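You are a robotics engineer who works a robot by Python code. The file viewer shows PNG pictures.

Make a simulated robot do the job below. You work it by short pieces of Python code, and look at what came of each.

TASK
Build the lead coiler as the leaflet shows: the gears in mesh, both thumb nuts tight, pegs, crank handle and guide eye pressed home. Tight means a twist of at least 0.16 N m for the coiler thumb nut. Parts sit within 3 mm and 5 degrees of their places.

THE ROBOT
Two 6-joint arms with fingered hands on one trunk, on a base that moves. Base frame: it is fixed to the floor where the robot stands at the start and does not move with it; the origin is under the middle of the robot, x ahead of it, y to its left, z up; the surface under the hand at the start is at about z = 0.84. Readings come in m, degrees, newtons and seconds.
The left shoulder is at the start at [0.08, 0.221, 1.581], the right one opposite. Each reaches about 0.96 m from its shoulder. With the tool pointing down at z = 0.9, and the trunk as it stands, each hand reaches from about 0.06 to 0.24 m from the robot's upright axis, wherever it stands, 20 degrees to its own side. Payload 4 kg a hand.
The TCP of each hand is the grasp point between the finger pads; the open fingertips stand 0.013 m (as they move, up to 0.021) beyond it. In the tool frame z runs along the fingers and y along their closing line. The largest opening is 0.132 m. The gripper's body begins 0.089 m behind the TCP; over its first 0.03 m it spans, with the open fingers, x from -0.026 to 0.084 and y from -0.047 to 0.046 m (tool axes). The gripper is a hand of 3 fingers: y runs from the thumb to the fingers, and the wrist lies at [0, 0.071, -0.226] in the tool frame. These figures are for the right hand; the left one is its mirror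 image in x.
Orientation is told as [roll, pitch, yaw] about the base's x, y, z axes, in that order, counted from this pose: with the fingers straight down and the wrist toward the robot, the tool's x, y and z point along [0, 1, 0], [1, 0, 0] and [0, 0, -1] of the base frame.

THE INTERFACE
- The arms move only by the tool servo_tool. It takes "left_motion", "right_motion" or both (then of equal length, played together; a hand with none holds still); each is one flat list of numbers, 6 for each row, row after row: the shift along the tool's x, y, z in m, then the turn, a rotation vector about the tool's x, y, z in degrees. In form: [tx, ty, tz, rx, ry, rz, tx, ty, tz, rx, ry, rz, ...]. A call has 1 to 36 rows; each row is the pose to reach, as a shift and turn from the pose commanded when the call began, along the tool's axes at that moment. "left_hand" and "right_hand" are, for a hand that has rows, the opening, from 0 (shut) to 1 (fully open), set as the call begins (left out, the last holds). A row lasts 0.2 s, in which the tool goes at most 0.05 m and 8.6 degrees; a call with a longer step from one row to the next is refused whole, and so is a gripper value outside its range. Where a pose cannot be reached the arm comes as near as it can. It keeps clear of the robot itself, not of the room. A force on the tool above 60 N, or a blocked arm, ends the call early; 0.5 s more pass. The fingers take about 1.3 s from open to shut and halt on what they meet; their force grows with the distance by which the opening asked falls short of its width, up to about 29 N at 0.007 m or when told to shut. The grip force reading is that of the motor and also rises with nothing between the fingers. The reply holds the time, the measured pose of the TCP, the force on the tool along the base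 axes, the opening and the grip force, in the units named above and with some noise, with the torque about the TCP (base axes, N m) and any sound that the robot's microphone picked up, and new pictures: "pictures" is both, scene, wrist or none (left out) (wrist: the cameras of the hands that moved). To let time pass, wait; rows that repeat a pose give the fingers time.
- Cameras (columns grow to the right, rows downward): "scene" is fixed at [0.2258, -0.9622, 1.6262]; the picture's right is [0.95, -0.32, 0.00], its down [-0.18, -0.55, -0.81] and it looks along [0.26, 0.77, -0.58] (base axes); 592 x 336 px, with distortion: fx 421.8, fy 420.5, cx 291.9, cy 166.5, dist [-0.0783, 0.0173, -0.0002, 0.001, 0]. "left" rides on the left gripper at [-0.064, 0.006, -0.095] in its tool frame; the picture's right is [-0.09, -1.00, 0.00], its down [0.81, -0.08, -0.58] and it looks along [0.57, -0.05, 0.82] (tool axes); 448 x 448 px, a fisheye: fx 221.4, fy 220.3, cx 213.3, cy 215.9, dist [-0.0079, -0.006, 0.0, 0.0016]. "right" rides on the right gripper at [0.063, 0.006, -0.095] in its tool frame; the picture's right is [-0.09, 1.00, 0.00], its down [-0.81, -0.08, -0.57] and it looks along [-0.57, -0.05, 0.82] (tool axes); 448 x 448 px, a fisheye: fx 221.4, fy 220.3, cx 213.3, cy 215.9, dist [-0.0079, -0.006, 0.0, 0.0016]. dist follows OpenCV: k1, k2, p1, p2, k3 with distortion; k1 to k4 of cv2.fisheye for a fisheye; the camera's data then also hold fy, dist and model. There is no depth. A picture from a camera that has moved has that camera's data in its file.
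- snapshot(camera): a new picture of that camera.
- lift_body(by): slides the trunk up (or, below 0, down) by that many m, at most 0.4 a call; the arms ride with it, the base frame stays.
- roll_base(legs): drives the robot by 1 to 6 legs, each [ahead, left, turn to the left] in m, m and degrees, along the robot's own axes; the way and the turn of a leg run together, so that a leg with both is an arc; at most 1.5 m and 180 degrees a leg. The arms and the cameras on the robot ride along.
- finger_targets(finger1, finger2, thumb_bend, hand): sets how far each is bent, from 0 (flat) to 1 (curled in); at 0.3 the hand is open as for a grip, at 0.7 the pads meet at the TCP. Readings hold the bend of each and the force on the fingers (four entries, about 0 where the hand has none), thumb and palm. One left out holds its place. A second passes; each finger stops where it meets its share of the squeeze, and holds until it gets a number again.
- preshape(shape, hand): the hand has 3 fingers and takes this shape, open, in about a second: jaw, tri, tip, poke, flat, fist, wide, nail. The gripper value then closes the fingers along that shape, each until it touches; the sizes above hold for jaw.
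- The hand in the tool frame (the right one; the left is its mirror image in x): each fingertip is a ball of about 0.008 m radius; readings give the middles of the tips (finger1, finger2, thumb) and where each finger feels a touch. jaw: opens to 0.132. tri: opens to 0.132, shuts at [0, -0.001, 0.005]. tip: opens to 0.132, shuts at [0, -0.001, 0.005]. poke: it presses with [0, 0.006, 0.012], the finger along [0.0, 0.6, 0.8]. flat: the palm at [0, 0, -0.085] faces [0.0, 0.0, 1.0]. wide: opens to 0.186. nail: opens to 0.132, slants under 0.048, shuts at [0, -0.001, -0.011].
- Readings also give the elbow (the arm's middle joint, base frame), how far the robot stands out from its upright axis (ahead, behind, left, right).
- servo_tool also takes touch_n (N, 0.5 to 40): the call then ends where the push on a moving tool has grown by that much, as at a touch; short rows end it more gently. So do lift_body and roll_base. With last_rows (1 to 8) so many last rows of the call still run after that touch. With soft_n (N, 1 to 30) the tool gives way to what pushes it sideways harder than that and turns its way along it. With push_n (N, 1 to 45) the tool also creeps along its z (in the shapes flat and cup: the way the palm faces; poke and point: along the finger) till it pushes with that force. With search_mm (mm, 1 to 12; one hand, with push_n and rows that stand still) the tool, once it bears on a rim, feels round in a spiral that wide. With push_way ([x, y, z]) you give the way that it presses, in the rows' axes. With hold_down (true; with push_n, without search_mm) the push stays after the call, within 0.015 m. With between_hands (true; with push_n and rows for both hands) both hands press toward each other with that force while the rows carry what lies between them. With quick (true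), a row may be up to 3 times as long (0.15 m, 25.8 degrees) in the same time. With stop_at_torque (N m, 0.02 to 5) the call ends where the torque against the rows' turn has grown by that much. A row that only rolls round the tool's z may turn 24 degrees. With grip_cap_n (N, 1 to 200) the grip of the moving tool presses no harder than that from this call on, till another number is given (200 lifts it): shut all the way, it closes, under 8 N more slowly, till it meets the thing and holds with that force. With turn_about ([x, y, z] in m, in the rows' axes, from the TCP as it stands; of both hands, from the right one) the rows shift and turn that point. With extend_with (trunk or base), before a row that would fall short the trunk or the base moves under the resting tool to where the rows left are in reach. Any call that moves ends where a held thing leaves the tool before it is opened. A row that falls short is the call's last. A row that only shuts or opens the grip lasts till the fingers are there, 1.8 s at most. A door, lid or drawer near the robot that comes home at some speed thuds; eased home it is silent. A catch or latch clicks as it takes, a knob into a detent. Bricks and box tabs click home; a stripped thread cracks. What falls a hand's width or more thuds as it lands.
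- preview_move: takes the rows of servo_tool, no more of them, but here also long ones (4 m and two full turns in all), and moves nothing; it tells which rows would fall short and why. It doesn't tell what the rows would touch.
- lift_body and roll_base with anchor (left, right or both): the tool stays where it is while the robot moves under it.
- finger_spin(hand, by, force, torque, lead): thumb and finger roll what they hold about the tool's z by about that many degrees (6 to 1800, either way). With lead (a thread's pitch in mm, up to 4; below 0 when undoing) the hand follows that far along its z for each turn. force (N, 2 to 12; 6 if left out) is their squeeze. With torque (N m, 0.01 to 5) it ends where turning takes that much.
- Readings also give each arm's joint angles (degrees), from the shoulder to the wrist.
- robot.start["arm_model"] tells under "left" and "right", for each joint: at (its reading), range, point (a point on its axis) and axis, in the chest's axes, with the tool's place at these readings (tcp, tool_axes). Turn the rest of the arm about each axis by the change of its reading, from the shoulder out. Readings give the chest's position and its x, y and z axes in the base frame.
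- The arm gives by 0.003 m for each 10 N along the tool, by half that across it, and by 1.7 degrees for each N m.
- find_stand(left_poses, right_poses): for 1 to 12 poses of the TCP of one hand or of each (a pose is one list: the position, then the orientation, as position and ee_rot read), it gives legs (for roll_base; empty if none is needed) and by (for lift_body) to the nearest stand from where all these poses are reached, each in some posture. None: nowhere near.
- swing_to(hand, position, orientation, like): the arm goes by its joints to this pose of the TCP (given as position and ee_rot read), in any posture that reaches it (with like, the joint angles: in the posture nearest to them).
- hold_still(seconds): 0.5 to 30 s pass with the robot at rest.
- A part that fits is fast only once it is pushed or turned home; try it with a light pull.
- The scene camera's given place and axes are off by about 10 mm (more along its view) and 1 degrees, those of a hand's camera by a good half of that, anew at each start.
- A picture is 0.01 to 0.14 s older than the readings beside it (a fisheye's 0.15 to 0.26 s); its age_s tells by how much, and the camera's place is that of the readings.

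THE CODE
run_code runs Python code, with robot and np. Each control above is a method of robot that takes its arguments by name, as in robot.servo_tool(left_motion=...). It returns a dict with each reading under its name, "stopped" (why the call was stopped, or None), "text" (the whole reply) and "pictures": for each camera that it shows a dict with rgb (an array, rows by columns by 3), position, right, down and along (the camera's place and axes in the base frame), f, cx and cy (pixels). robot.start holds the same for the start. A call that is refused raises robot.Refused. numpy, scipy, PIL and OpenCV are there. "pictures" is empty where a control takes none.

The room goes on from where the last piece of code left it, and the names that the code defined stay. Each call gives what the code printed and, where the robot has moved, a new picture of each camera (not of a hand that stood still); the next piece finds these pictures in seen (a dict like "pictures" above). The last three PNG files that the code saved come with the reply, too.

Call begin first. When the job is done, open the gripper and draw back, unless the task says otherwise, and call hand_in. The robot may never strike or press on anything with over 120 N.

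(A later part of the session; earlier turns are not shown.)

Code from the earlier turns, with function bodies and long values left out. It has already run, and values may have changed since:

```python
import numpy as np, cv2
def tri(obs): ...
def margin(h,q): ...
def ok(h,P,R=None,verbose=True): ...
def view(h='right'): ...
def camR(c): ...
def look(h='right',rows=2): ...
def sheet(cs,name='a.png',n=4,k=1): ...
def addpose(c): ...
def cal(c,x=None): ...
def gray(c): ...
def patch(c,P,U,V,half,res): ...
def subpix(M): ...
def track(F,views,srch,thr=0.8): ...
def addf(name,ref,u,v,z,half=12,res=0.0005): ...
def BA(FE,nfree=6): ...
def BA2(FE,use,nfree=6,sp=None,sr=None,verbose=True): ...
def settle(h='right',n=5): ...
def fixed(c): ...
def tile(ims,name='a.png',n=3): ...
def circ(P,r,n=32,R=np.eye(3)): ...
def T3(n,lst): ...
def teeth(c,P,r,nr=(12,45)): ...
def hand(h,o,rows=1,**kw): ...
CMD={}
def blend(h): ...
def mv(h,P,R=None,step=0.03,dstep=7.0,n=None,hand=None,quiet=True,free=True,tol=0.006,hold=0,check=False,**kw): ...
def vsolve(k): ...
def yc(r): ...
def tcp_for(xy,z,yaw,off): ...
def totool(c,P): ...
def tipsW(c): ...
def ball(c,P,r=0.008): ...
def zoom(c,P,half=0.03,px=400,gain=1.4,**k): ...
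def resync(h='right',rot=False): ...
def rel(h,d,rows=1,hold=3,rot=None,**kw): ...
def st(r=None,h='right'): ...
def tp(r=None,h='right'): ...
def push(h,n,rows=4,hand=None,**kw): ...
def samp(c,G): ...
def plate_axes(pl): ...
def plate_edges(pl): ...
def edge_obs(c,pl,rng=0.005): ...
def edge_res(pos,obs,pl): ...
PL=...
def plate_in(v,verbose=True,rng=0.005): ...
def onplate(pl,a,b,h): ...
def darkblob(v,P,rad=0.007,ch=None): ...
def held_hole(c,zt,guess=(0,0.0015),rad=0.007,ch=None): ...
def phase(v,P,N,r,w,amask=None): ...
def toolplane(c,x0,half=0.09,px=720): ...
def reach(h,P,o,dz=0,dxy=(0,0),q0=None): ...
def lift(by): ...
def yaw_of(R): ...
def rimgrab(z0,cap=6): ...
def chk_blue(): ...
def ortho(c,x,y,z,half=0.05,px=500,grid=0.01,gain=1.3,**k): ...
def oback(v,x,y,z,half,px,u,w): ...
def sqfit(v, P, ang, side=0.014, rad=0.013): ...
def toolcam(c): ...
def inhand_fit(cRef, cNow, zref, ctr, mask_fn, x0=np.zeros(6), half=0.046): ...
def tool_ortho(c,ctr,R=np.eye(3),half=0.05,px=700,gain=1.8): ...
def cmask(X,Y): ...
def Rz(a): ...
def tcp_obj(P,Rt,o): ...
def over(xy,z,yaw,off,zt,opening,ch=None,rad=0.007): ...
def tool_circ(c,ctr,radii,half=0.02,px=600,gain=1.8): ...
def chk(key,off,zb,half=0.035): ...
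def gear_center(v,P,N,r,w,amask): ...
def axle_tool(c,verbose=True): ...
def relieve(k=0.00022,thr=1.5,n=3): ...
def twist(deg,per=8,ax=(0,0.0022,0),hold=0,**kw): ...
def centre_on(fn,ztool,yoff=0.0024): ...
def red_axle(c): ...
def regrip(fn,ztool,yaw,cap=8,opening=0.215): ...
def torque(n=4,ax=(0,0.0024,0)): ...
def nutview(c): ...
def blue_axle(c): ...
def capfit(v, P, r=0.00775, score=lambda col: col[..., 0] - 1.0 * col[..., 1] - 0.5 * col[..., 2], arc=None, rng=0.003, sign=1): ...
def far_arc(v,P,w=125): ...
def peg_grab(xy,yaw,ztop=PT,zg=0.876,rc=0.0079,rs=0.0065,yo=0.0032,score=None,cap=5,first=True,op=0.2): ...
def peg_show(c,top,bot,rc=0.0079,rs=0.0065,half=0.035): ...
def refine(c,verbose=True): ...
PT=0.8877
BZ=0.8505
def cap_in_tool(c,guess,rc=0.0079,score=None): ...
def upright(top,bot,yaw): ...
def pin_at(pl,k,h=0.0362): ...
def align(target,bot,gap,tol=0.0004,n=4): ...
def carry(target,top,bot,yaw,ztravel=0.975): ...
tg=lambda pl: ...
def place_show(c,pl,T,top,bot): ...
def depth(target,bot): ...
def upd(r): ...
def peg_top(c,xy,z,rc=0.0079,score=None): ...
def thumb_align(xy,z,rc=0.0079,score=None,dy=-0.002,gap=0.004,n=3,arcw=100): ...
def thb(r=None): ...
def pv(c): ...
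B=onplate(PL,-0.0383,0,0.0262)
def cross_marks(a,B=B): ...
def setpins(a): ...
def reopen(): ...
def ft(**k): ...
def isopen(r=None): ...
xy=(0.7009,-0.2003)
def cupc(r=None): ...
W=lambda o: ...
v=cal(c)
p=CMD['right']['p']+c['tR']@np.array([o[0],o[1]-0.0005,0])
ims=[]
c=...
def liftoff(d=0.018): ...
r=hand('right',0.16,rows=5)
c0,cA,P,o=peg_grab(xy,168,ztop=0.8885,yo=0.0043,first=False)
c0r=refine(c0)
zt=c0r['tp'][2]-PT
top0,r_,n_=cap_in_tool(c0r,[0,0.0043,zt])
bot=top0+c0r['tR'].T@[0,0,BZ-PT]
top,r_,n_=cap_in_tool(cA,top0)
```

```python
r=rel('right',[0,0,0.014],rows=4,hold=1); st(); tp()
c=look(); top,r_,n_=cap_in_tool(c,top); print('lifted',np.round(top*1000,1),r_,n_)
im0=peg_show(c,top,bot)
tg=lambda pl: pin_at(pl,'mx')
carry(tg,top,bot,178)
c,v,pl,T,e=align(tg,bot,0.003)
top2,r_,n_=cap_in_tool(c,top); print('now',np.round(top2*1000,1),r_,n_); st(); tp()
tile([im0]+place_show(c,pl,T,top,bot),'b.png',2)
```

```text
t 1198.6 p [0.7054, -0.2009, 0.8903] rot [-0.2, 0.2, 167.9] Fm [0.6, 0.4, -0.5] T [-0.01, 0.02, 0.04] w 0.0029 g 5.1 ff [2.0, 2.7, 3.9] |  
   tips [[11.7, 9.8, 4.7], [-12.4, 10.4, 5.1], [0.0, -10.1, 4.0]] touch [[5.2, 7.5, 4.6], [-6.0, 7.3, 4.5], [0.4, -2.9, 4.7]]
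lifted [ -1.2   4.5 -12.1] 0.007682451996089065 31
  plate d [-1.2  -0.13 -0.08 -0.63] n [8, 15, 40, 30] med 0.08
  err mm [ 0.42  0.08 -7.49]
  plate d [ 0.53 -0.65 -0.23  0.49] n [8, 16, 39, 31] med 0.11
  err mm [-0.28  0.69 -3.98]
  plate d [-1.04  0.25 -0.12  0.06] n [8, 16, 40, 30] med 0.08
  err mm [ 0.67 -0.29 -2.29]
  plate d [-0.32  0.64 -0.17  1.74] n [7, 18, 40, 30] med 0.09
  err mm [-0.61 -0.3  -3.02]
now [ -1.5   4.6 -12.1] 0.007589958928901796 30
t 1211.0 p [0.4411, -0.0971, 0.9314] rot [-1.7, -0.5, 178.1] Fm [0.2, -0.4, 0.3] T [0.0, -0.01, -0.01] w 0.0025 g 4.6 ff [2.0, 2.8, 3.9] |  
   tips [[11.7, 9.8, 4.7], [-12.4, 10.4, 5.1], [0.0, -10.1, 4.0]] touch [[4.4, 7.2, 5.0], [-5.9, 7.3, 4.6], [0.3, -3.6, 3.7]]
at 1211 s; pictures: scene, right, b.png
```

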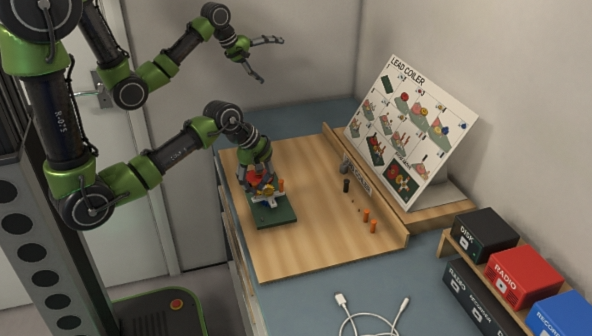

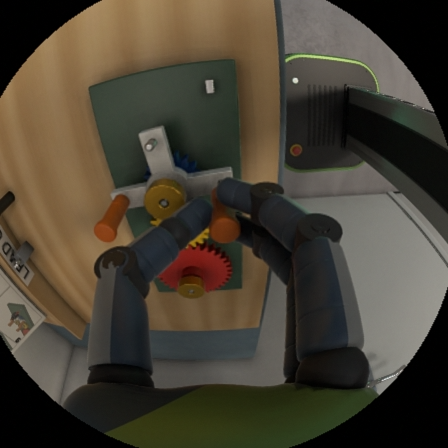

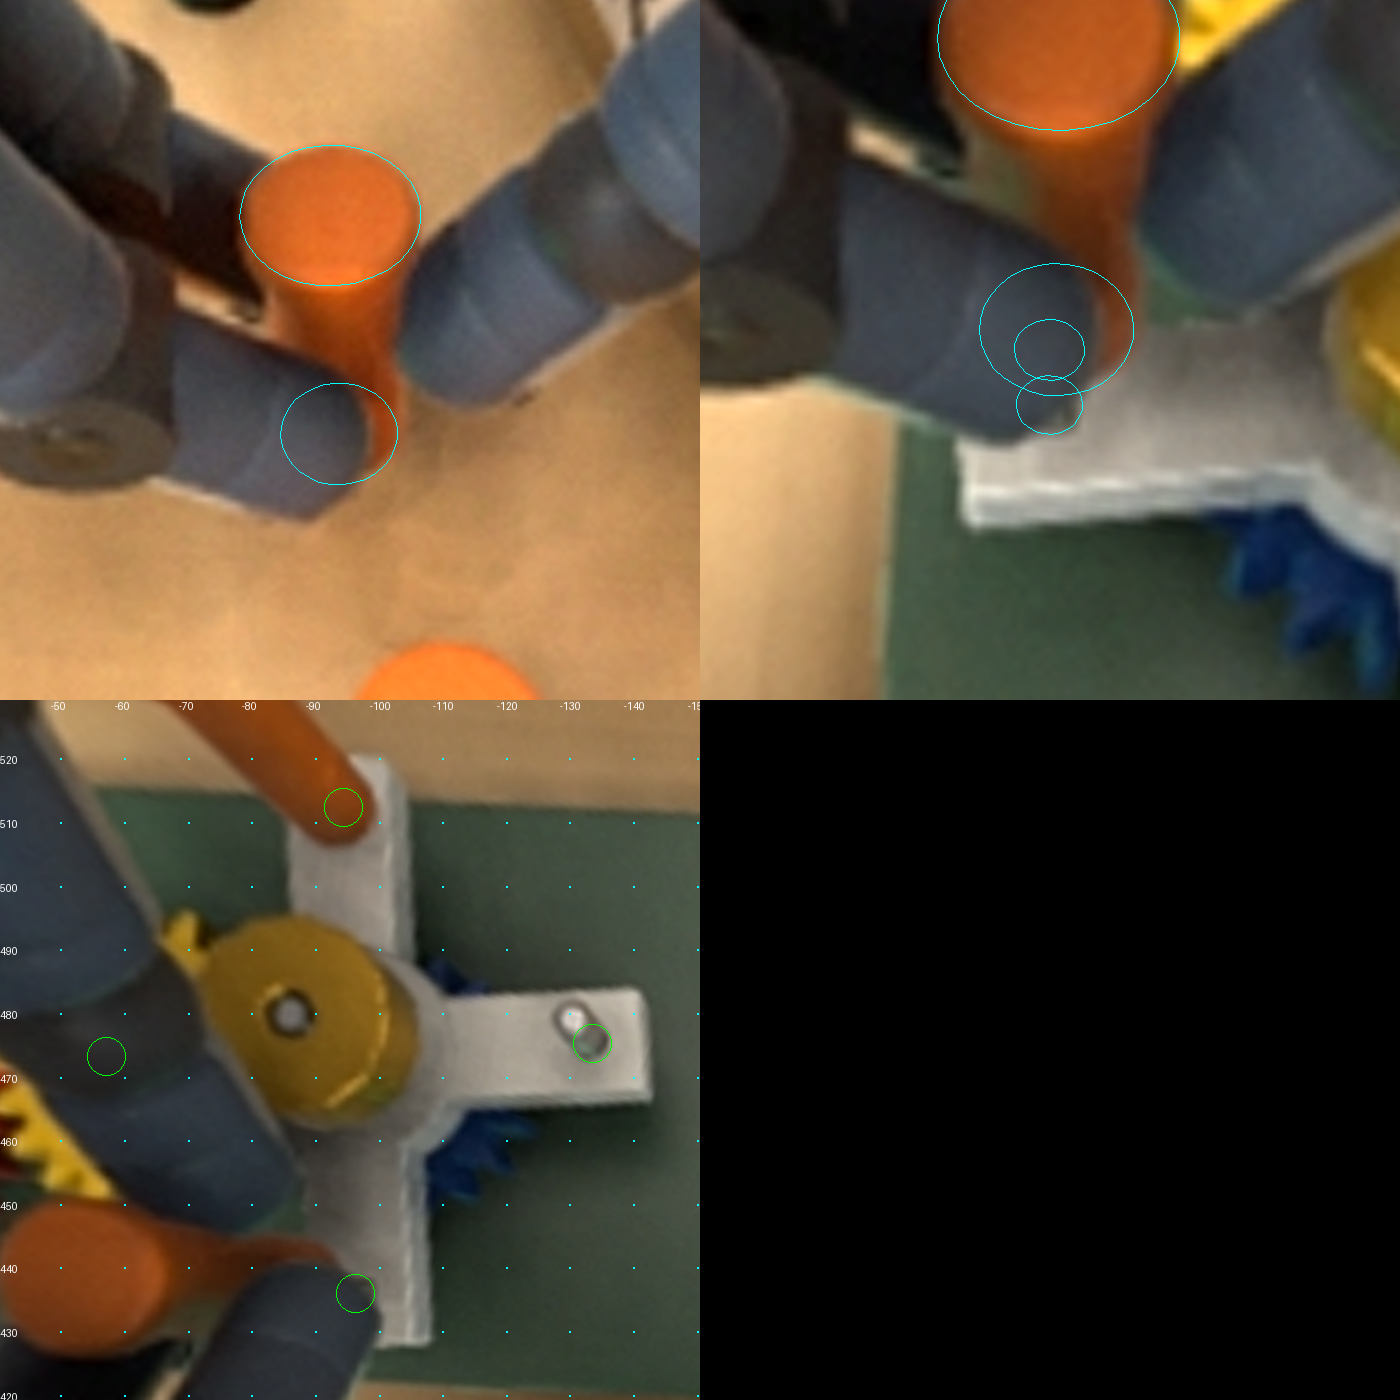

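```python
top=top2
r=mv('right',CMD['right']['p']+[-0.0003,-0.0002,-0.012],step=0.001,touch_n=2.5); st(r); tp(r)
c,pl,T,e=depth(tg,bot); top2,r_,n_=cap_in_tool(c,top); print('now',np.round(top2*1000,1),r_,n_); st()
tile(place_show(c,pl,T,top,bot),'b.png',2)
```

```text
t 1213.1 p [0.4417, -0.0983, 0.926] rot [-1.7, -0.5, 178.1] Fm [0.8, -0.6, -0.1] T [0.02, 0.02, 0.03] w 0.0025 g 5.3 ff [2.3, 3.4, 4.2] | stopped in row 8 (right hand): the force on the tool changed by as much as was asked; the commanded pose now l 
   tips [[11.7, 9.8, 4.7], [-12.4, 10.4, 5.1], [0.0, -10.1, 4.0]] touch [[6.0, 6.3, 4.8], [-5.9, 6.2, 4.8], [-0.7, -3.0, 3.8]]
  err mm / depth [-1.08  1.12  0.77]
now [ -2.1   3.9 -12.1] 0.007663838281473029 30
t 1213.5 p [0.4414, -0.0984, 0.9259] rot [-1.7, -0.5, 178.1] Fm [-0.16, -0.33, 0.49] T [-0.01, 0.0, -0.01] w 0.0025 g 5.3 ff [2.2, 3.4, 4.3] |
at 1214 s; pictures: scene, right, b.png
```

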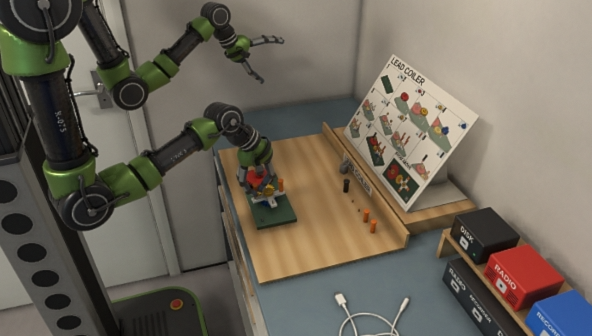

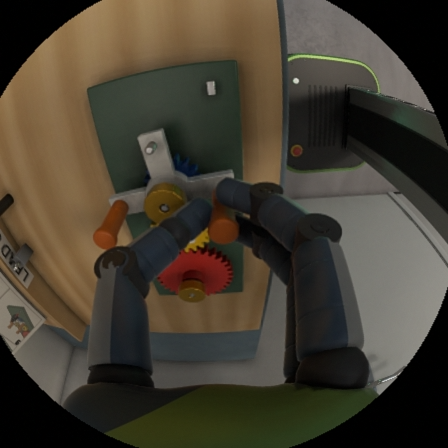

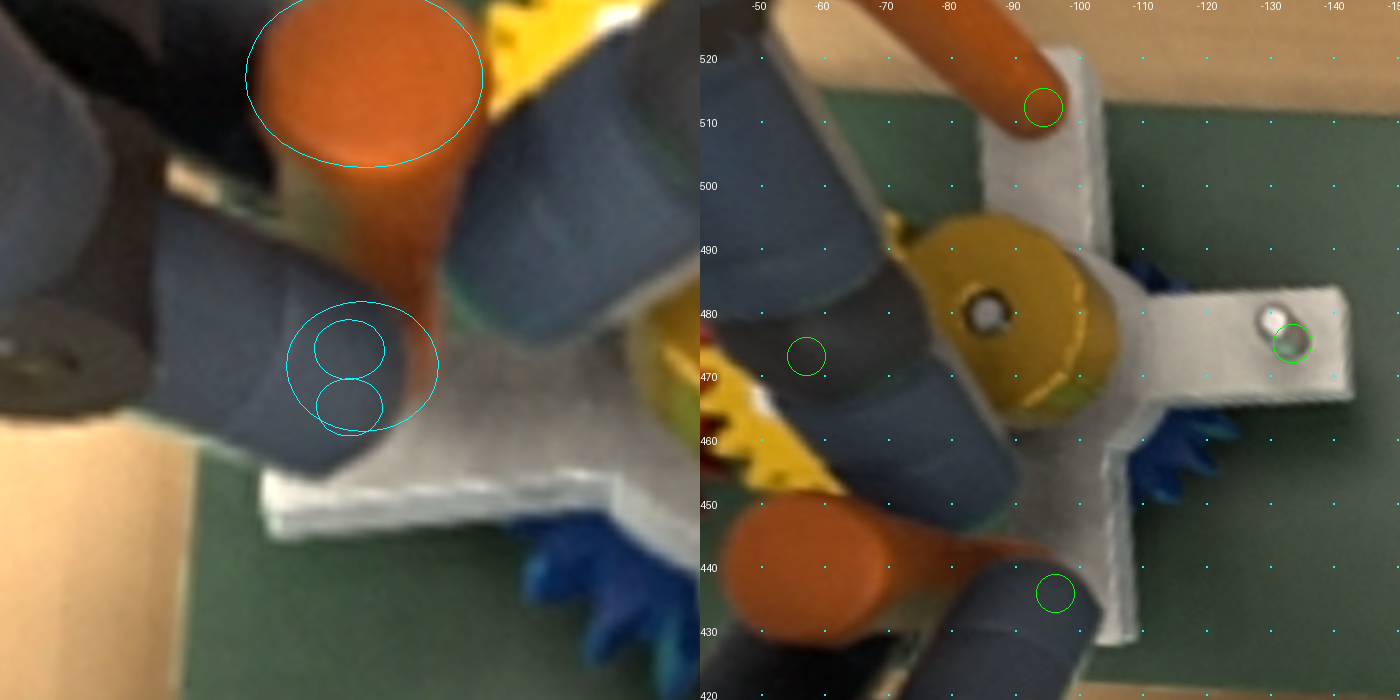

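```python
r=rel('right',[-0.0008,0.0007,0],hold=1); st()
r=push('right',4,rows=6); st(r); tp(r)
c,pl,T,e=depth(tg,bot); top2,r_,n_=cap_in_tool(c,top); print('now',np.round(top2*1000,1),r_,n_); st()
tile(place_show(c,pl,T,top,bot),'b.png',2)
```

```text
t 1214.1 p [0.4412, -0.0976, 0.9252] rot [-1.7, -0.5, 178.1] Fm [0.5, 0.3, 0.8] T [0.02, -0.01, -0.01] w 0.0025 g 5.4 ff [2.3, 3.2, 4.1] |  
t 1215.6 p [0.4402, -0.0971, 0.9235] rot [-1.7, -0.5, 178.1] Fm [0.38, -0.39, 1.75] T [0.0, 0.02, 0.02] w 0.0025 g 5.1 ff [2.5, 3.4, 4.3] |  
   tips [[11.8, 8.1, 4.6], [-12.4, 10.4, 5.1], [0.0, -10.1, 4.0]] touch [[6.3, 5.7, 4.6], [-6.0, 5.7, 5.6], [-0.3, -2.3, 3.8]]
  err mm / depth [-0.32 -0.06  4.17]
now [ -2.9   3.7 -12. ] 0.0076036262403861125 30
t 1216.0 p [0.4403, -0.0971, 0.9234] rot [-1.7, -0.5, 178.1] Fm [0.08, -0.39, 3.15] T [0.01, 0.01, 0.0] w 0.0025 g 5.0 ff [2.6, 3.3, 4.3] |
at 1216 s; pictures: scene, right, b.png
```

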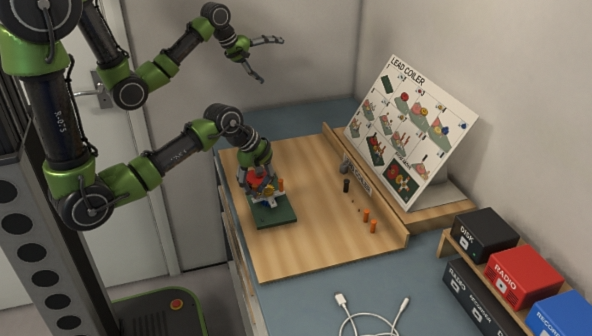

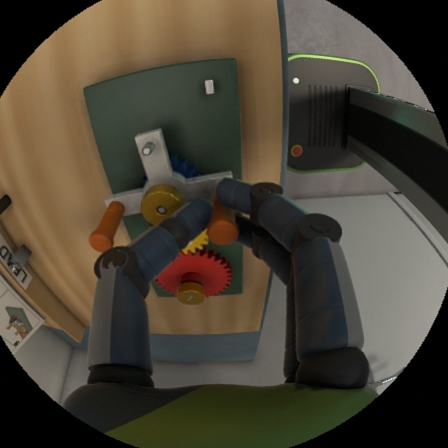

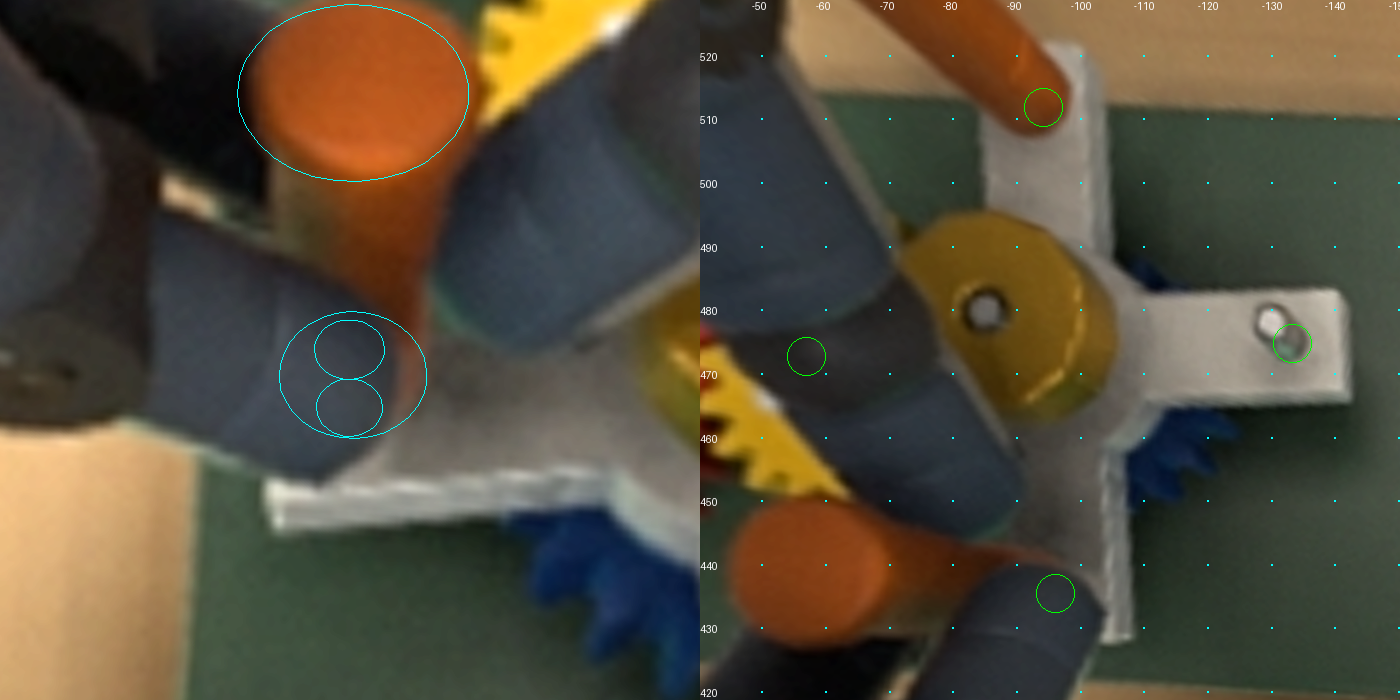

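```python
print('cap',c['tp']+c['tR']@top2,'pin',T)
r=rel('right',[0,-0.0012,0],hold=1); st()
r=push('right',4.5,rows=4); st(r)
c,pl,T,e=depth(tg,bot); top2,r_,n_=cap_in_tool(c,top); print('now',np.round(top2*1000,1),r_,n_,'cap',c['tp']+c['tR']@top2,'pin',T)
r=hand('right',0.1,rows=4); st(r); tp(r)
c1=look(); top3,r_,n_=cap_in_tool(c1,top); print('released',np.round(top3*1000,1),r_,n_)
tile(place_show(c1,pl,T,top3,bot),'b.png',2)
```

```text
cap [ 0.4368 -0.0944  0.9355] pin [ 0.4355 -0.0961  0.9025]
t 1216.6 p [0.4416, -0.099, 0.9229] rot [-1.7, -0.5, 178.1] Fm [0.5, 0.2, 1.8] T [0.02, 0.0, 0.01] w 0.0025 g 5.1 ff [2.2, 3.8, 4.1] |  
t 1217.8 p [0.4415, -0.0987, 0.9223] rot [-1.7, -0.5, 178.1] Fm [-0.3, 0.4, 3.2] T [0.02, -0.04, 0.04] w 0.0033 g 4.8 ff [2.3, 4.1, 4.3] |  
  err mm / depth [-0.69  1.43  5.55]
now [ -2.3   4.1 -12.1] 0.007835789878546365 30 cap [ 0.4376 -0.0966  0.9342] pin [ 0.4365 -0.0962  0.9026]
t 1220.7 p [0.4412, -0.1003, 0.921] rot [-1.7, -0.5, 178.1] Fm [-0.26, 0.0, 0.79] T [-0.02, -0.01, 0.03] w 0.0144 g 0.0 ff [0.1, 0.1, 0.0] |  
   tips [[11.5, 14.1, 4.5], [-12.0, 14.3, 4.9], [0.0, -15.0, 3.5]] touch []
released [ -4.1   2.5 -12. ] 0.00796151598256834 30
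at 1221 s; pictures: scene, right, b.png
```

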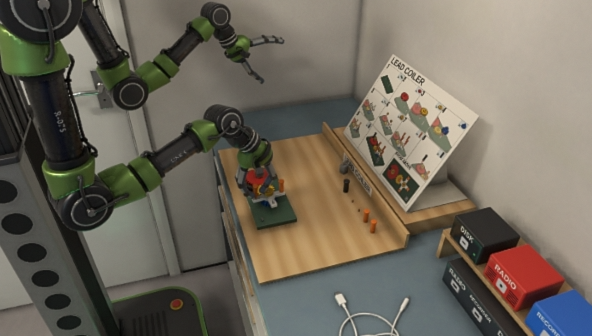

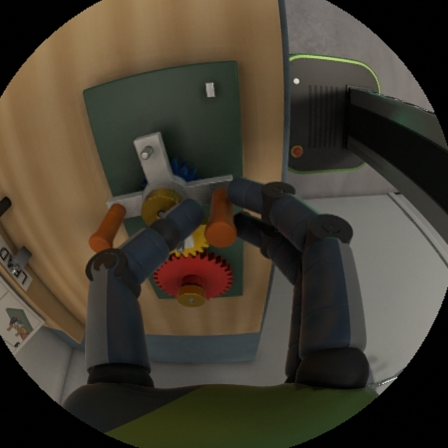

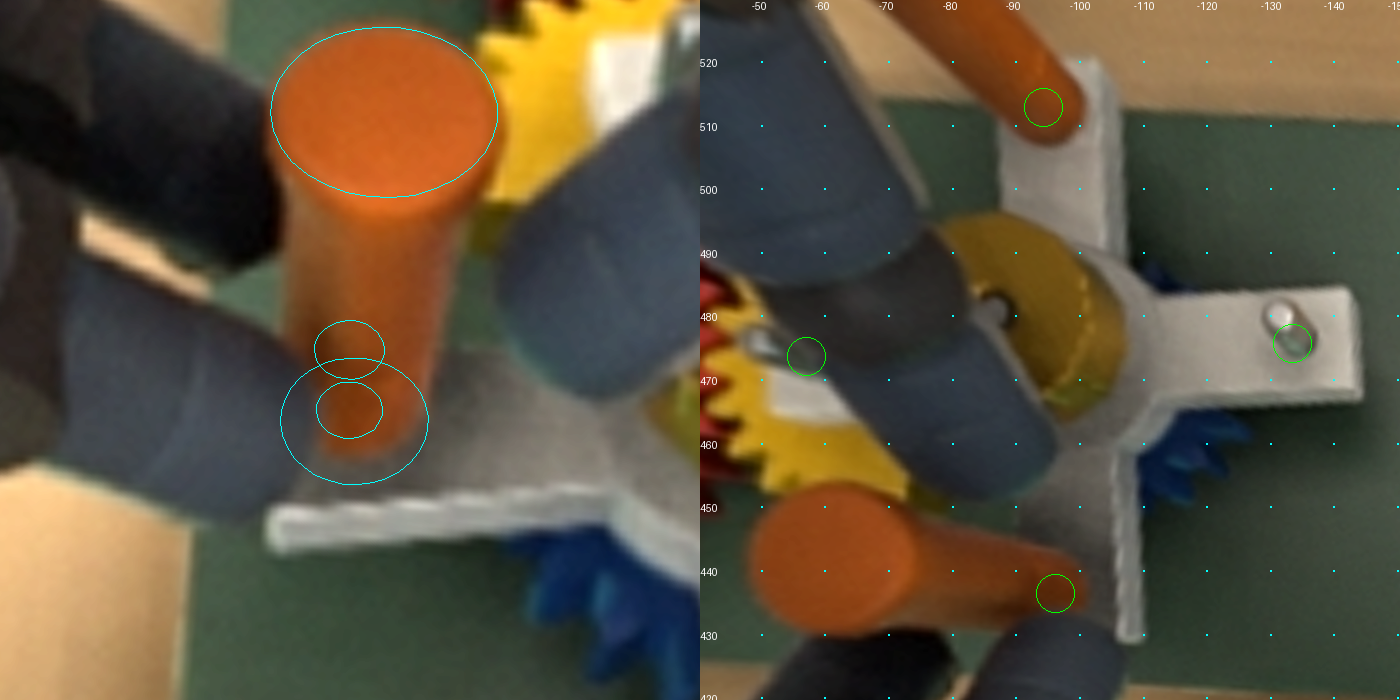

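```python
resync('right'); rel('right',[0,0.001,0.005],rows=2,hold=1)
r=hand('right',0.22,rows=3); st(r); tp(r)
p=CMD['right']['p']; mv('right',[p[0],p[1],0.962],step=0.008)
mv('right',[0.437,-0.060,0.975],[0,0,178],step=0.012,check=True); c2=look()
mv('right',[0.437,-0.097,0.962],[0,0,178],step=0.012,check=True); c1=look()
obs=[]
for c in (c1,c2):
    ob,P,r_,n_=peg_top(c,(0.4375,-0.096),0.9349); obs.append(ob); print(P,round(r_*1000,2),n_)
CAP,res=tri(obs); print(CAP,res)
tile([zoom(cal(c),[0.437,-0.096,0.915],0.04,600,gain=1.8) for c in (c1,c2)]+[ortho(pv(c2),*B,0.055,600,circles=cross_marks(1.5))],'b.png',3)
```

```text
t 1223.1 p [0.4409, -0.0975, 0.9251] rot [-1.7, -0.5, 178.1] Fm [0.18, 0.04, -0.02] T [0.0, 0.01, 0.01] w 0.03 g 0.1 ff [0.1, 0.0, 0.0] |  
   tips [[11.8, 21.6, 5.5], [-12.0, 21.9, 5.0], [0.5, -22.7, 4.1]] touch []
[ 0.4389 -0.0989  0.9349] 7.87 32
[ 0.4392 -0.099   0.9349] 7.99 32
[ 0.439  -0.099   0.9351] [array([-0.3,  0. ]), array([ 0.3, -0. ])]
at 1228 s; pictures: scene, right, b.png
```

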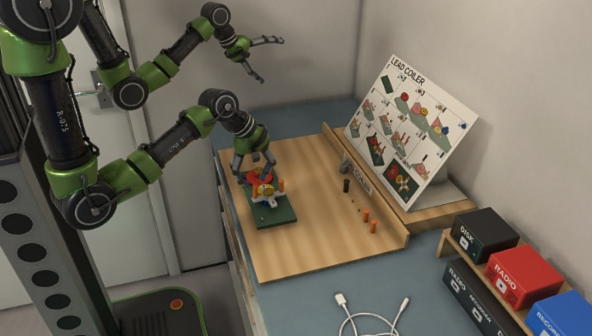

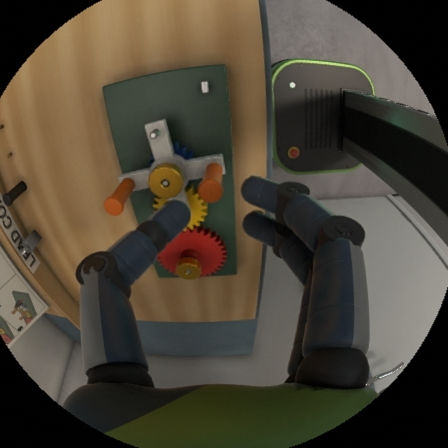

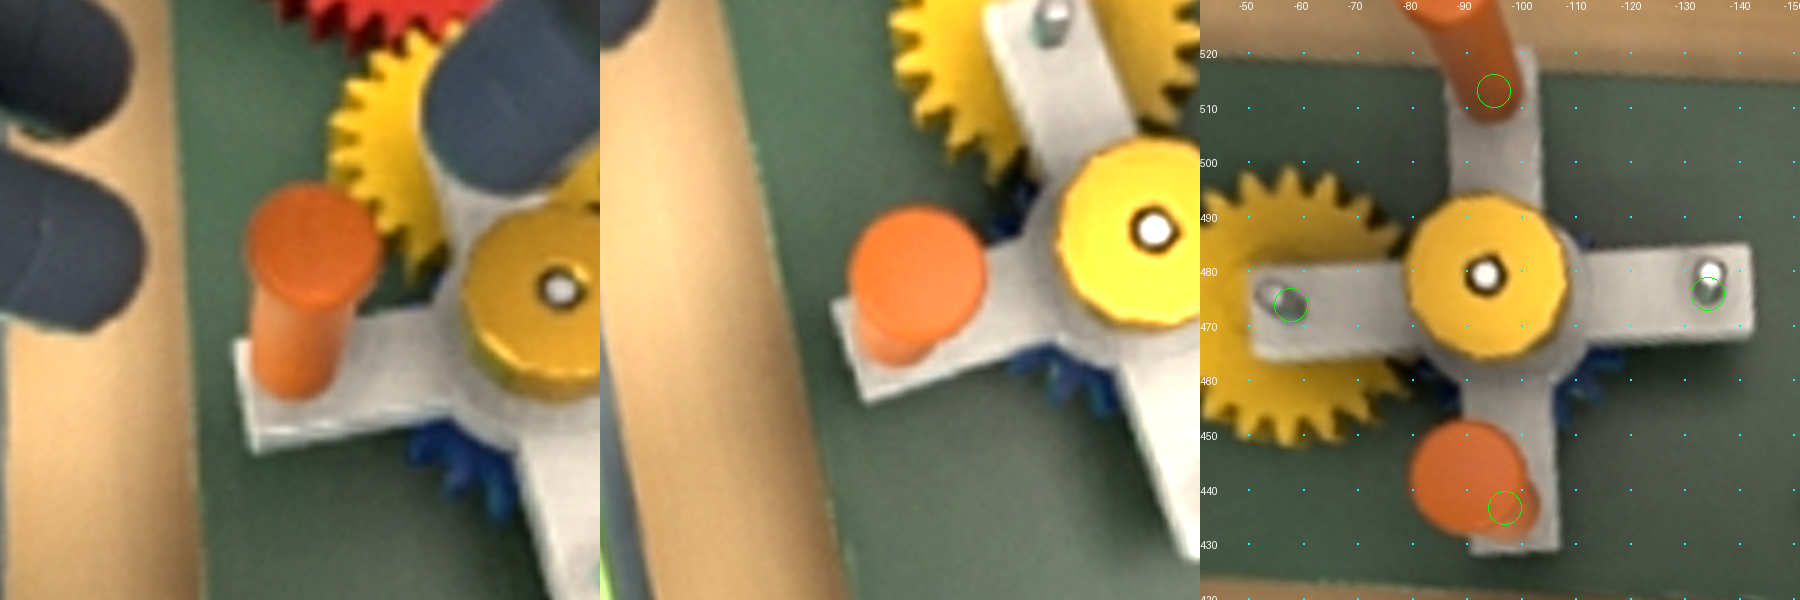

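```python
def press_start(CAP,pinxy,dz=0.001):
    # CAP, pinxy in the plate frame
    hand('right',0.0,rows=6,grip_cap_n=200); tp()
    for i in range(3):
        c=look(rows=1); v=cal(c); pl=plate_in(v,False); d=onplate(pl,0,0,0)-onplate(PL,0,0,0)
        e=CAP+d+[0,0,dz]-(c['tp']+c['tR']@np.array([0,0.0005,0.0114])); print('  err',np.round(e*1000,1))
        if np.hypot(*e[:2])<0.0009 and e[2]>-0.004: break
        rel('right',[e[0]*0.85,e[1]*0.85,e[2]+0.0025],rows=2,hold=1)
    r=push('right',3,rows=6); st(r); tp(r)
    return press_look(pinxy)
def press_look(pinxy,h=0.0262,rs=0.0065):
    c=look(rows=1); v=pv(c); v0=cal(c); d=v0['position']-v['position']
    q=c['tp']-d+c['tR']@np.array([0,0.0005,0.0114]); print('  tip in plate frame',np.round(q,4),'off pin',np.round((q[:2]-pinxy)*1000,1),'F',c['r']['right_force'])
    b=np.array([*pinxy,PL['zt']+h])
    return q,zoom(v,b+[0,0,0.015],0.035,600,gain=2,marks=[circ(b,rs),circ(b+[0,0,0.006],rs)])
setpins(2.3); pinxy=pin_at(PL,'mx')[:2]; print(pinxy)
q,im=press_start(CAP,pinxy); ims=[im]
d=(pinxy-q[:2]); rel('right',[d[0],d[1],0],rows=2,hold=1); st()
q,im=press_look(pinxy); ims.append(im)
tile(ims,'b.png',3)
```

```text
[ 0.4366 -0.0975]
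   tips [[11.8, 1.1, 3.5], [-11.8, 0.1, 2.8], [-0.2, 1.8, -0.8]] touch []
  err [  3.4  -2.  -12.2]
  err [ 0.1 -0.2 -3. ]
t 1233.7 p [0.4394, -0.0999, 0.9479] rot [0.0, 0.0, 178.2] Fm [-0.2, -0.16, 0.87] T [0.02, 0.0, 0.03] w 0.0 g 28.7 ff [0.1, 0.0, 0.0] |  
   tips [[11.8, 1.1, 1.8], [-11.8, 0.1, 2.8], [-0.2, 1.8, -0.8]] touch []
  tip in plate frame [ 0.4391 -0.0989  0.9352] off pin [ 2.5 -1.5] F [-1.0, -0.3, 4.1]
t 1234.8 p [0.437, -0.0967, 0.9474] rot [0.0, 0.0, 178.2] Fm [0.2, -0.6, 3.5] T [-0.06, 0.01, -0.02] w 0.0 g 28.8 ff [0.1, 0.0, 0.1] |  
  tip in plate frame [ 0.4369 -0.0979  0.935 ] off pin [ 0.3 -0.4] F [1.2, 0.5, 3.8]
at 1235 s; pictures: scene, right, b.png
```

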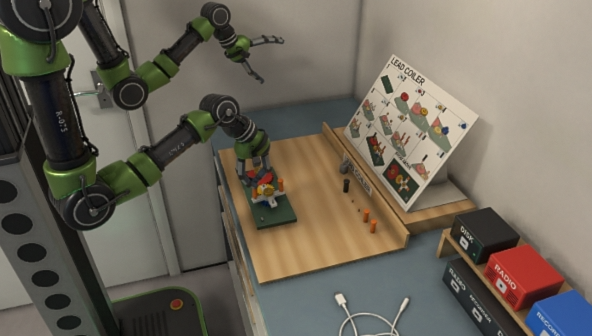

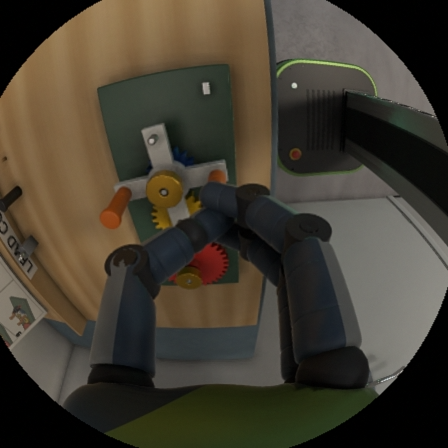

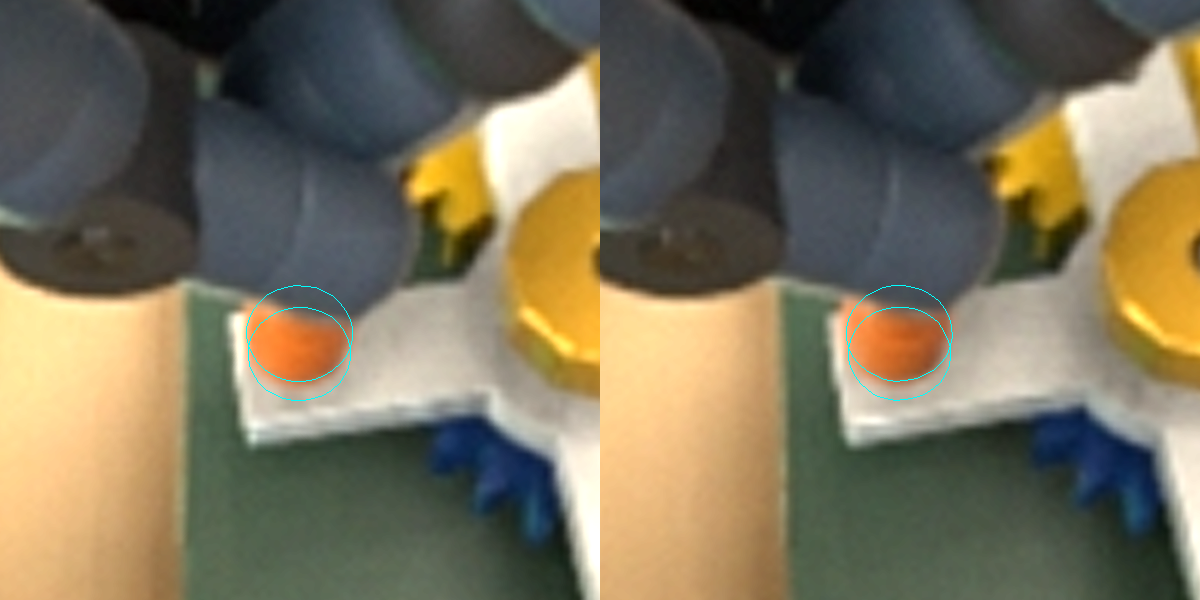

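```python
def press_on(pinxy,forces=(10,20,24),h=0.0262,rs=0.0065,lim=0.004):
    ims=[]
    for N in forces:
        r=push('right',N,rows=7); st(r); tp(r)
        q,im=press_look(pinxy,h,rs); ims.append(im)
        if np.hypot(*(q[:2]-pinxy))>lim: print('drifted'); break
    return ims
tile(press_on(pinxy),'b.png',3)
```

```text
t 1236.7 p [0.4358, -0.0976, 0.947] rot [0.0, 0.2, 178.1] Fm [0.05, -0.84, 8.24] T [-0.04, -0.03, 0.03] w 0.0 g 29.3 ff [0.0, 0.0, 0.0] |  
   tips [[12.5, 0.0, 2.3], [-11.8, 0.1, 2.8], [-0.2, 1.8, -0.8]] touch []
  tip in plate frame [ 0.4369 -0.0976  0.934 ] off pin [ 0.4 -0.1] F [-0.5, -0.8, 8.4]
t 1238.8 p [0.4373, -0.0964, 0.9439] rot [0.0, 0.3, 178.2] Fm [-0.96, -1.18, 16.91] T [-0.06, -0.03, 0.05] w 0.0 g 29.5 ff [0.1, 0.1, 0.1] |  
   tips [[12.5, 0.0, 2.3], [-11.8, 0.1, 2.8], [-0.9, 1.9, -0.8]] touch []
  tip in plate frame [ 0.4372 -0.0974  0.932 ] off pin [0.7 0. ] F [-1.1, -0.4, 19.2]
   EXTRA {'heard': 'snap'}
t 1240.7 p [0.4368, -0.0959, 0.9389] rot [0.0, 0.3, 178.2] Fm [-2.13, -1.31, 19.51] T [-0.07, 0.08, 0.04] w 0.0 g 28.4 ff [0.1, 0.1, 0.1] |  {'heard': 'snap'}
   tips [[11.3, -0.3, 1.3], [-12.2, 0.5, 1.4], [0.2, 3.4, -1.9]] touch []
  tip in plate frame [ 0.4375 -0.0974  0.9271] off pin [1. 0.] F [-1.6, -0.3, 21.9]
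at 1241 s; pictures: scene, right, b.png
```

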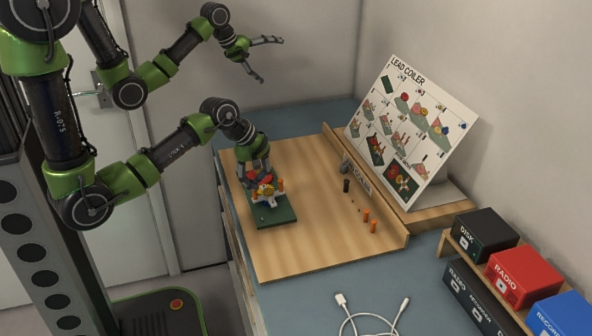

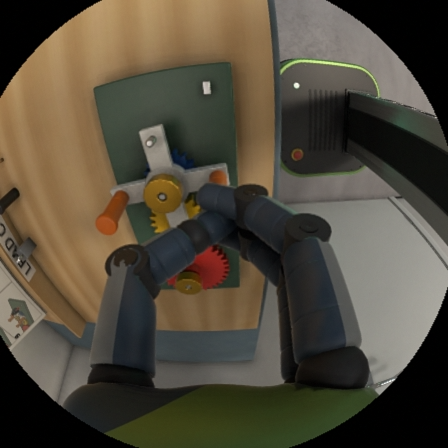

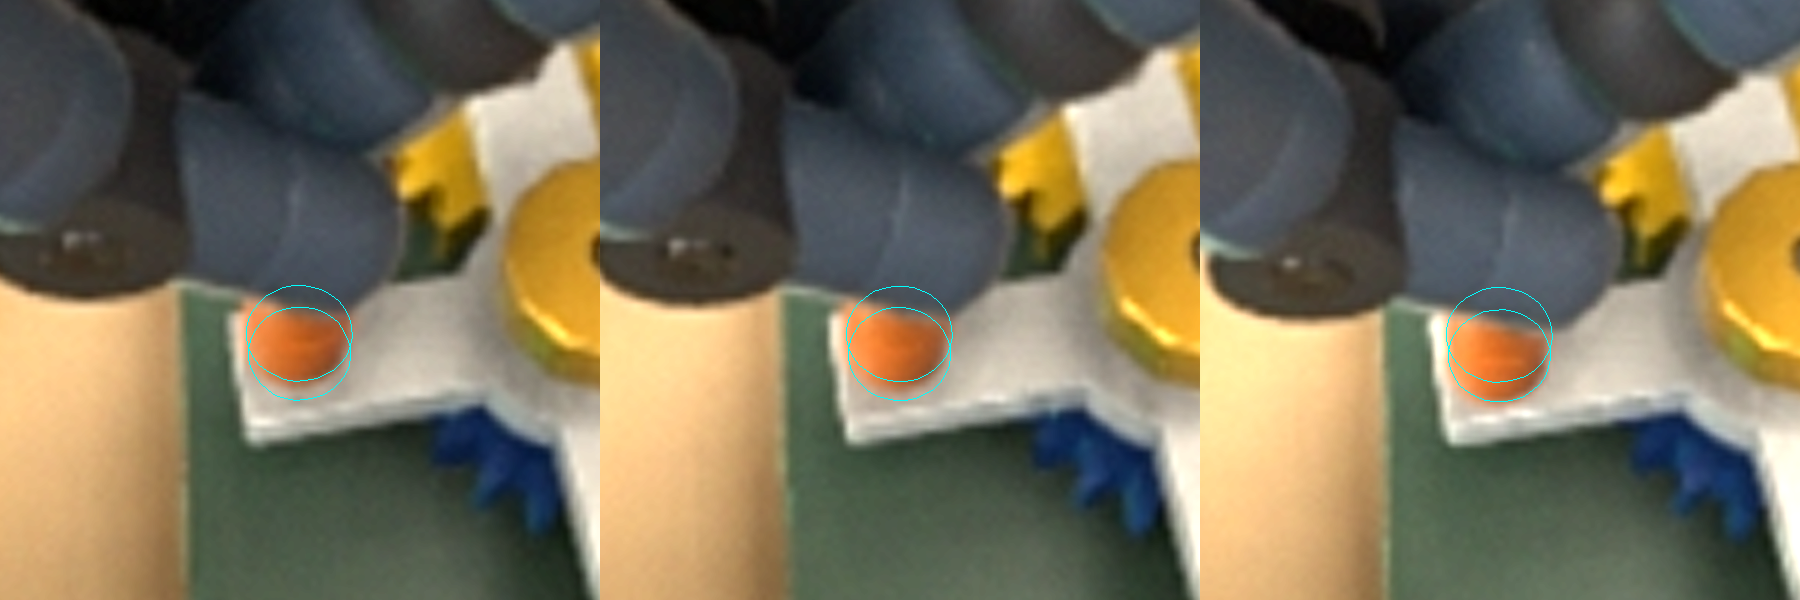

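```python
liftoff(0.024)
hand('right',0.25,rows=5); tp()
def survey(caps,poses=((0.475,-0.050,0.985),(0.435,-0.11,0.975),(0.53,-0.11,0.975)),yaw=178,rc=0.0079,score=None,show=True):
    C=[]
    for P in poses: mv('right',P,[0,0,yaw],step=0.02,check=True); C.append(look())
    out=[]
    for g in caps:
        obs=[]
        for c in C:
            try:
                ob,P,r_,n_=peg_top(c,g[:2],g[2],rc,score)
                if n_>=24: obs.append(ob)
            except Exception as e: pass
        if len(obs)>=2: P,res=tri(obs); print(np.round(P,4),len(obs),np.round(np.abs(res).max(),2)); out.append(P)
        else: print('few',len(obs)); out.append(None)
    return C,out
C,out=survey([(0.4366,-0.0975,0.9287),(0.5130,-0.0945,0.9287)])
tile([zoom(cal(c),B+[0,0,0.02],0.07,600,gain=1.8) for c in C]+[ortho(pv(c),*B,0.055,600,circles=cross_marks(2.3)) for c in C],'b.png',3)
```

```text
t 1242.4 p [0.4377, -0.0982, 0.9537] rot [-0.1, -0.3, 178.1] Fm [-1.0, 0.0, -0.7] T [0.0, 0.03, -0.01] w 0.0 g 28.8 ff [0.0, 0.0, 0.0] |  
   tips [[12.0, 24.2, 4.7], [-12.2, 23.7, 5.2], [0.2, -25.2, 4.6]] touch []
[ 0.4368 -0.0989  0.9296] 3 0.4
[ 0.5126 -0.0931  0.9294] 3 1.1
at 1250 s; pictures: scene, right, b.png
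```

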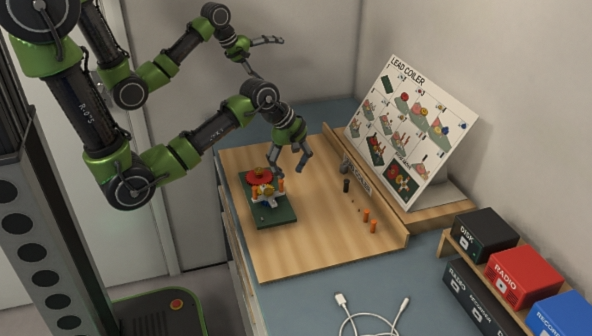

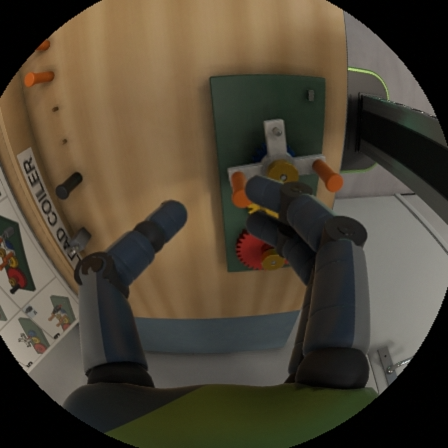

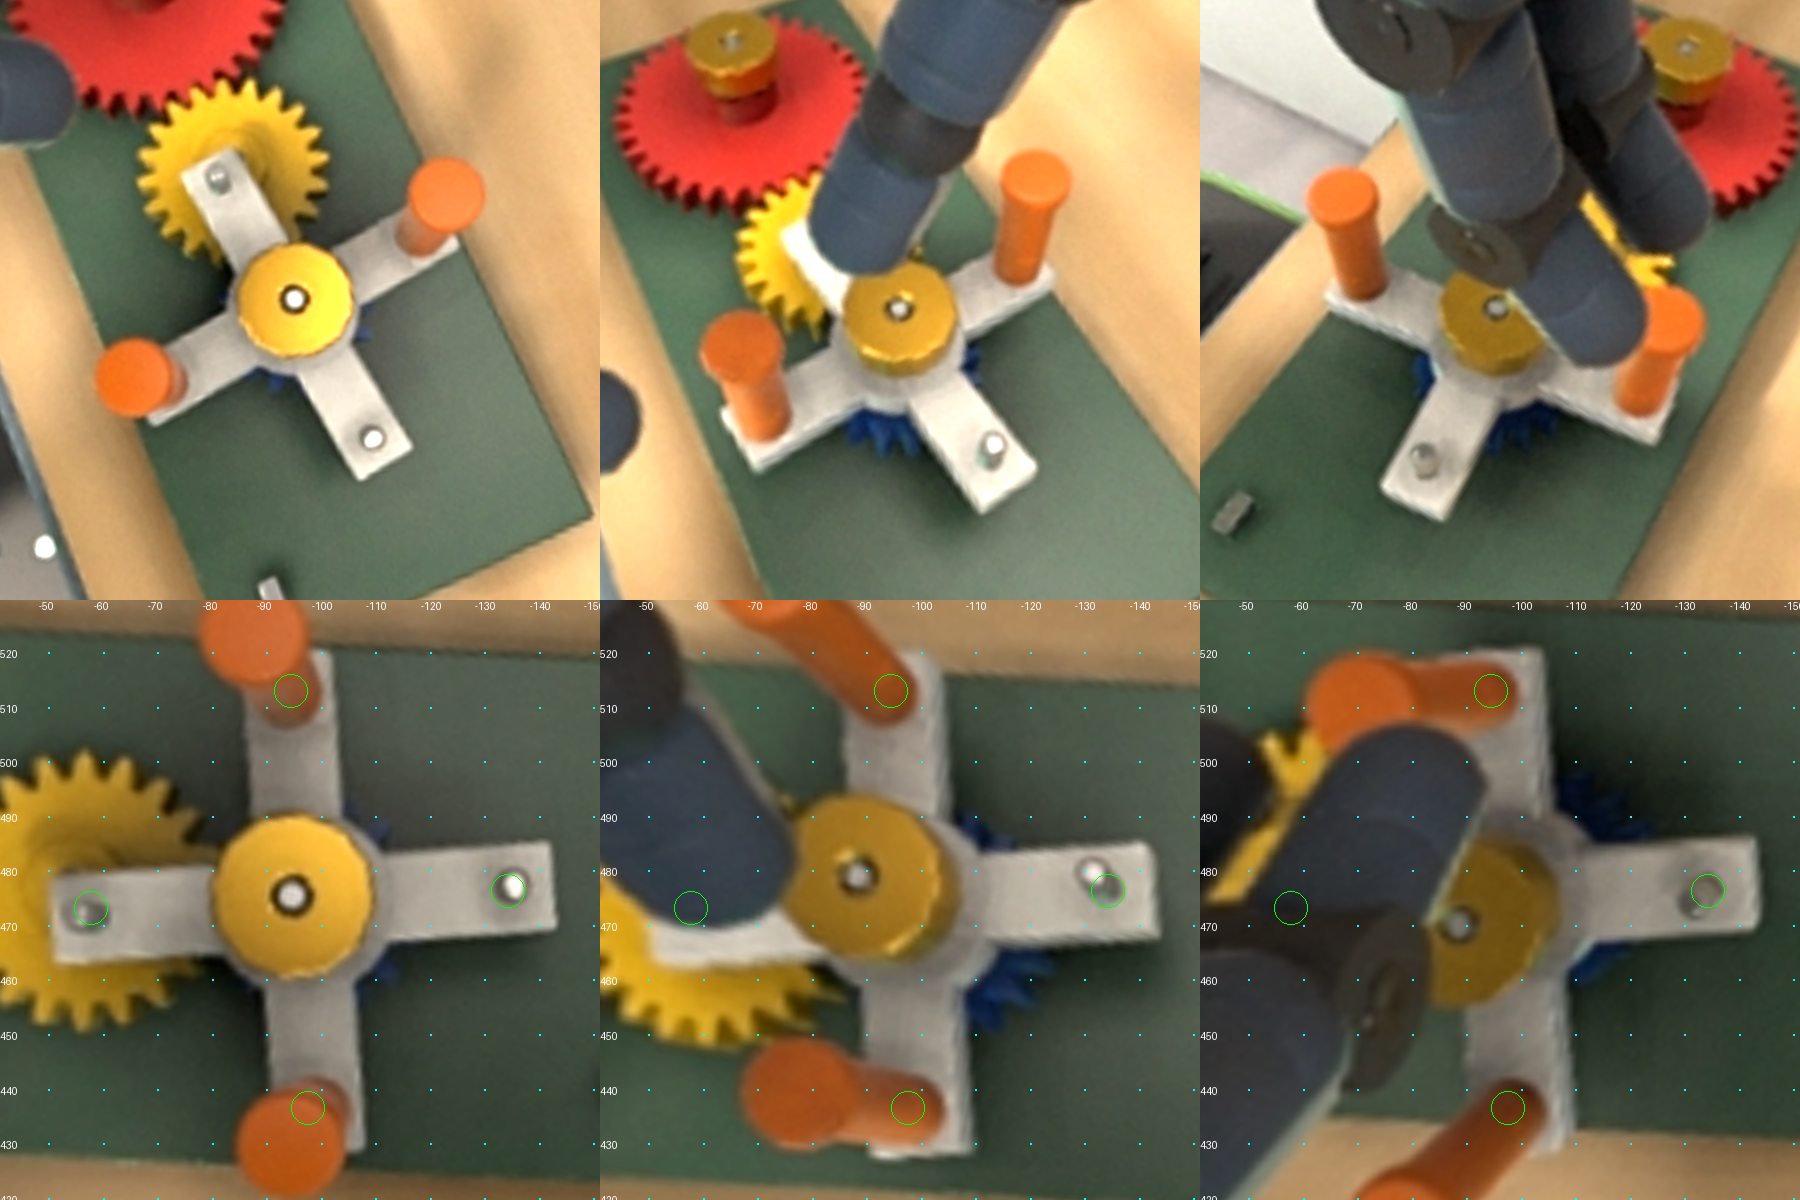

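```python
setpins(3.6)
def peg_take(xy,yaw,op=0.16):
    global c0,cA,c0r,top0,top,bot
    hand('right',op,rows=3)
    mv('right',[0.64,(xy[1]-0.11)/2,0.975],[0,0,(yaw+178)/2],step=0.02,check=True)
    c0,cA,P,o=peg_grab(xy,yaw,ztop=0.8885,yo=0.0043,op=op)
    c0r=refine(c0); zt=c0r['tp'][2]-PT
    top0,r_,n_=cap_in_tool(c0r,[0,0.0043,zt]); bot=top0+c0r['tR'].T@[0,0,BZ-PT]; print(top0,bot,r_,n_)
    top,r_,n_=cap_in_tool(cA,top0); print('gripped',top,r_,n_)
    tile([peg_show(c0r,top0,bot),peg_show(cA,top,bot)],'b.png',2)
print([reach('right',[0.4725,y,0.95],[0,0,93])[0] for y in (-0.058,-0.134)])
peg_take((0.699,-0.2412),160)
```

```text
['X', '0']
  seen [ 0.6985 -0.2421  0.8885] 7.52 33 [ 0.8  5.4 21.1]
  seen [ 0.6981 -0.2418  0.8885] 7.93 33 [ -1.5   3.6 -11.3]
  seen [ 0.699  -0.2422  0.8885] 7.73 33 [  1.1   4.5 -13.1]
  seen [ 0.6976 -0.2397  0.8885] 7.87 33 [ -1.4   4.6 -11.8]
t 1264.7 p [0.7035, -0.2421, 0.8756] rot [-0.1, 0.2, 160.1] Fm [-0.27, 0.15, 0.08] T [-0.01, 0.04, -0.02] w 0.0026 g 3.7 ff [3.5, 1.9, 4.0] |  
   tips [[12.4, 10.8, 4.9], [-12.0, 8.1, 4.7], [0.1, -10.4, 3.5]] touch [[6.1, 6.6, 5.8], [-4.6, 6.3, 4.9], [-0.1, -3.3, 3.9]]
t 1265.2 p [0.7035, -0.2421, 0.8756] rot [-0.1, 0.2, 160.1] Fm [-0.03, -0.36, 0.13] T [0.01, -0.02, 0.02] w 0.0026 g 3.6 ff [3.6, 1.9, 4.1] |  
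  refine: few 2
[-0.0022  0.0046 -0.011 ] [-0.0022  0.0047  0.0262] 0.007905213728898968 31
gripped [-0.0016  0.0037 -0.011 ] 0.007935299142371262 31
at 1265 s; pictures: scene, right, b.png
```

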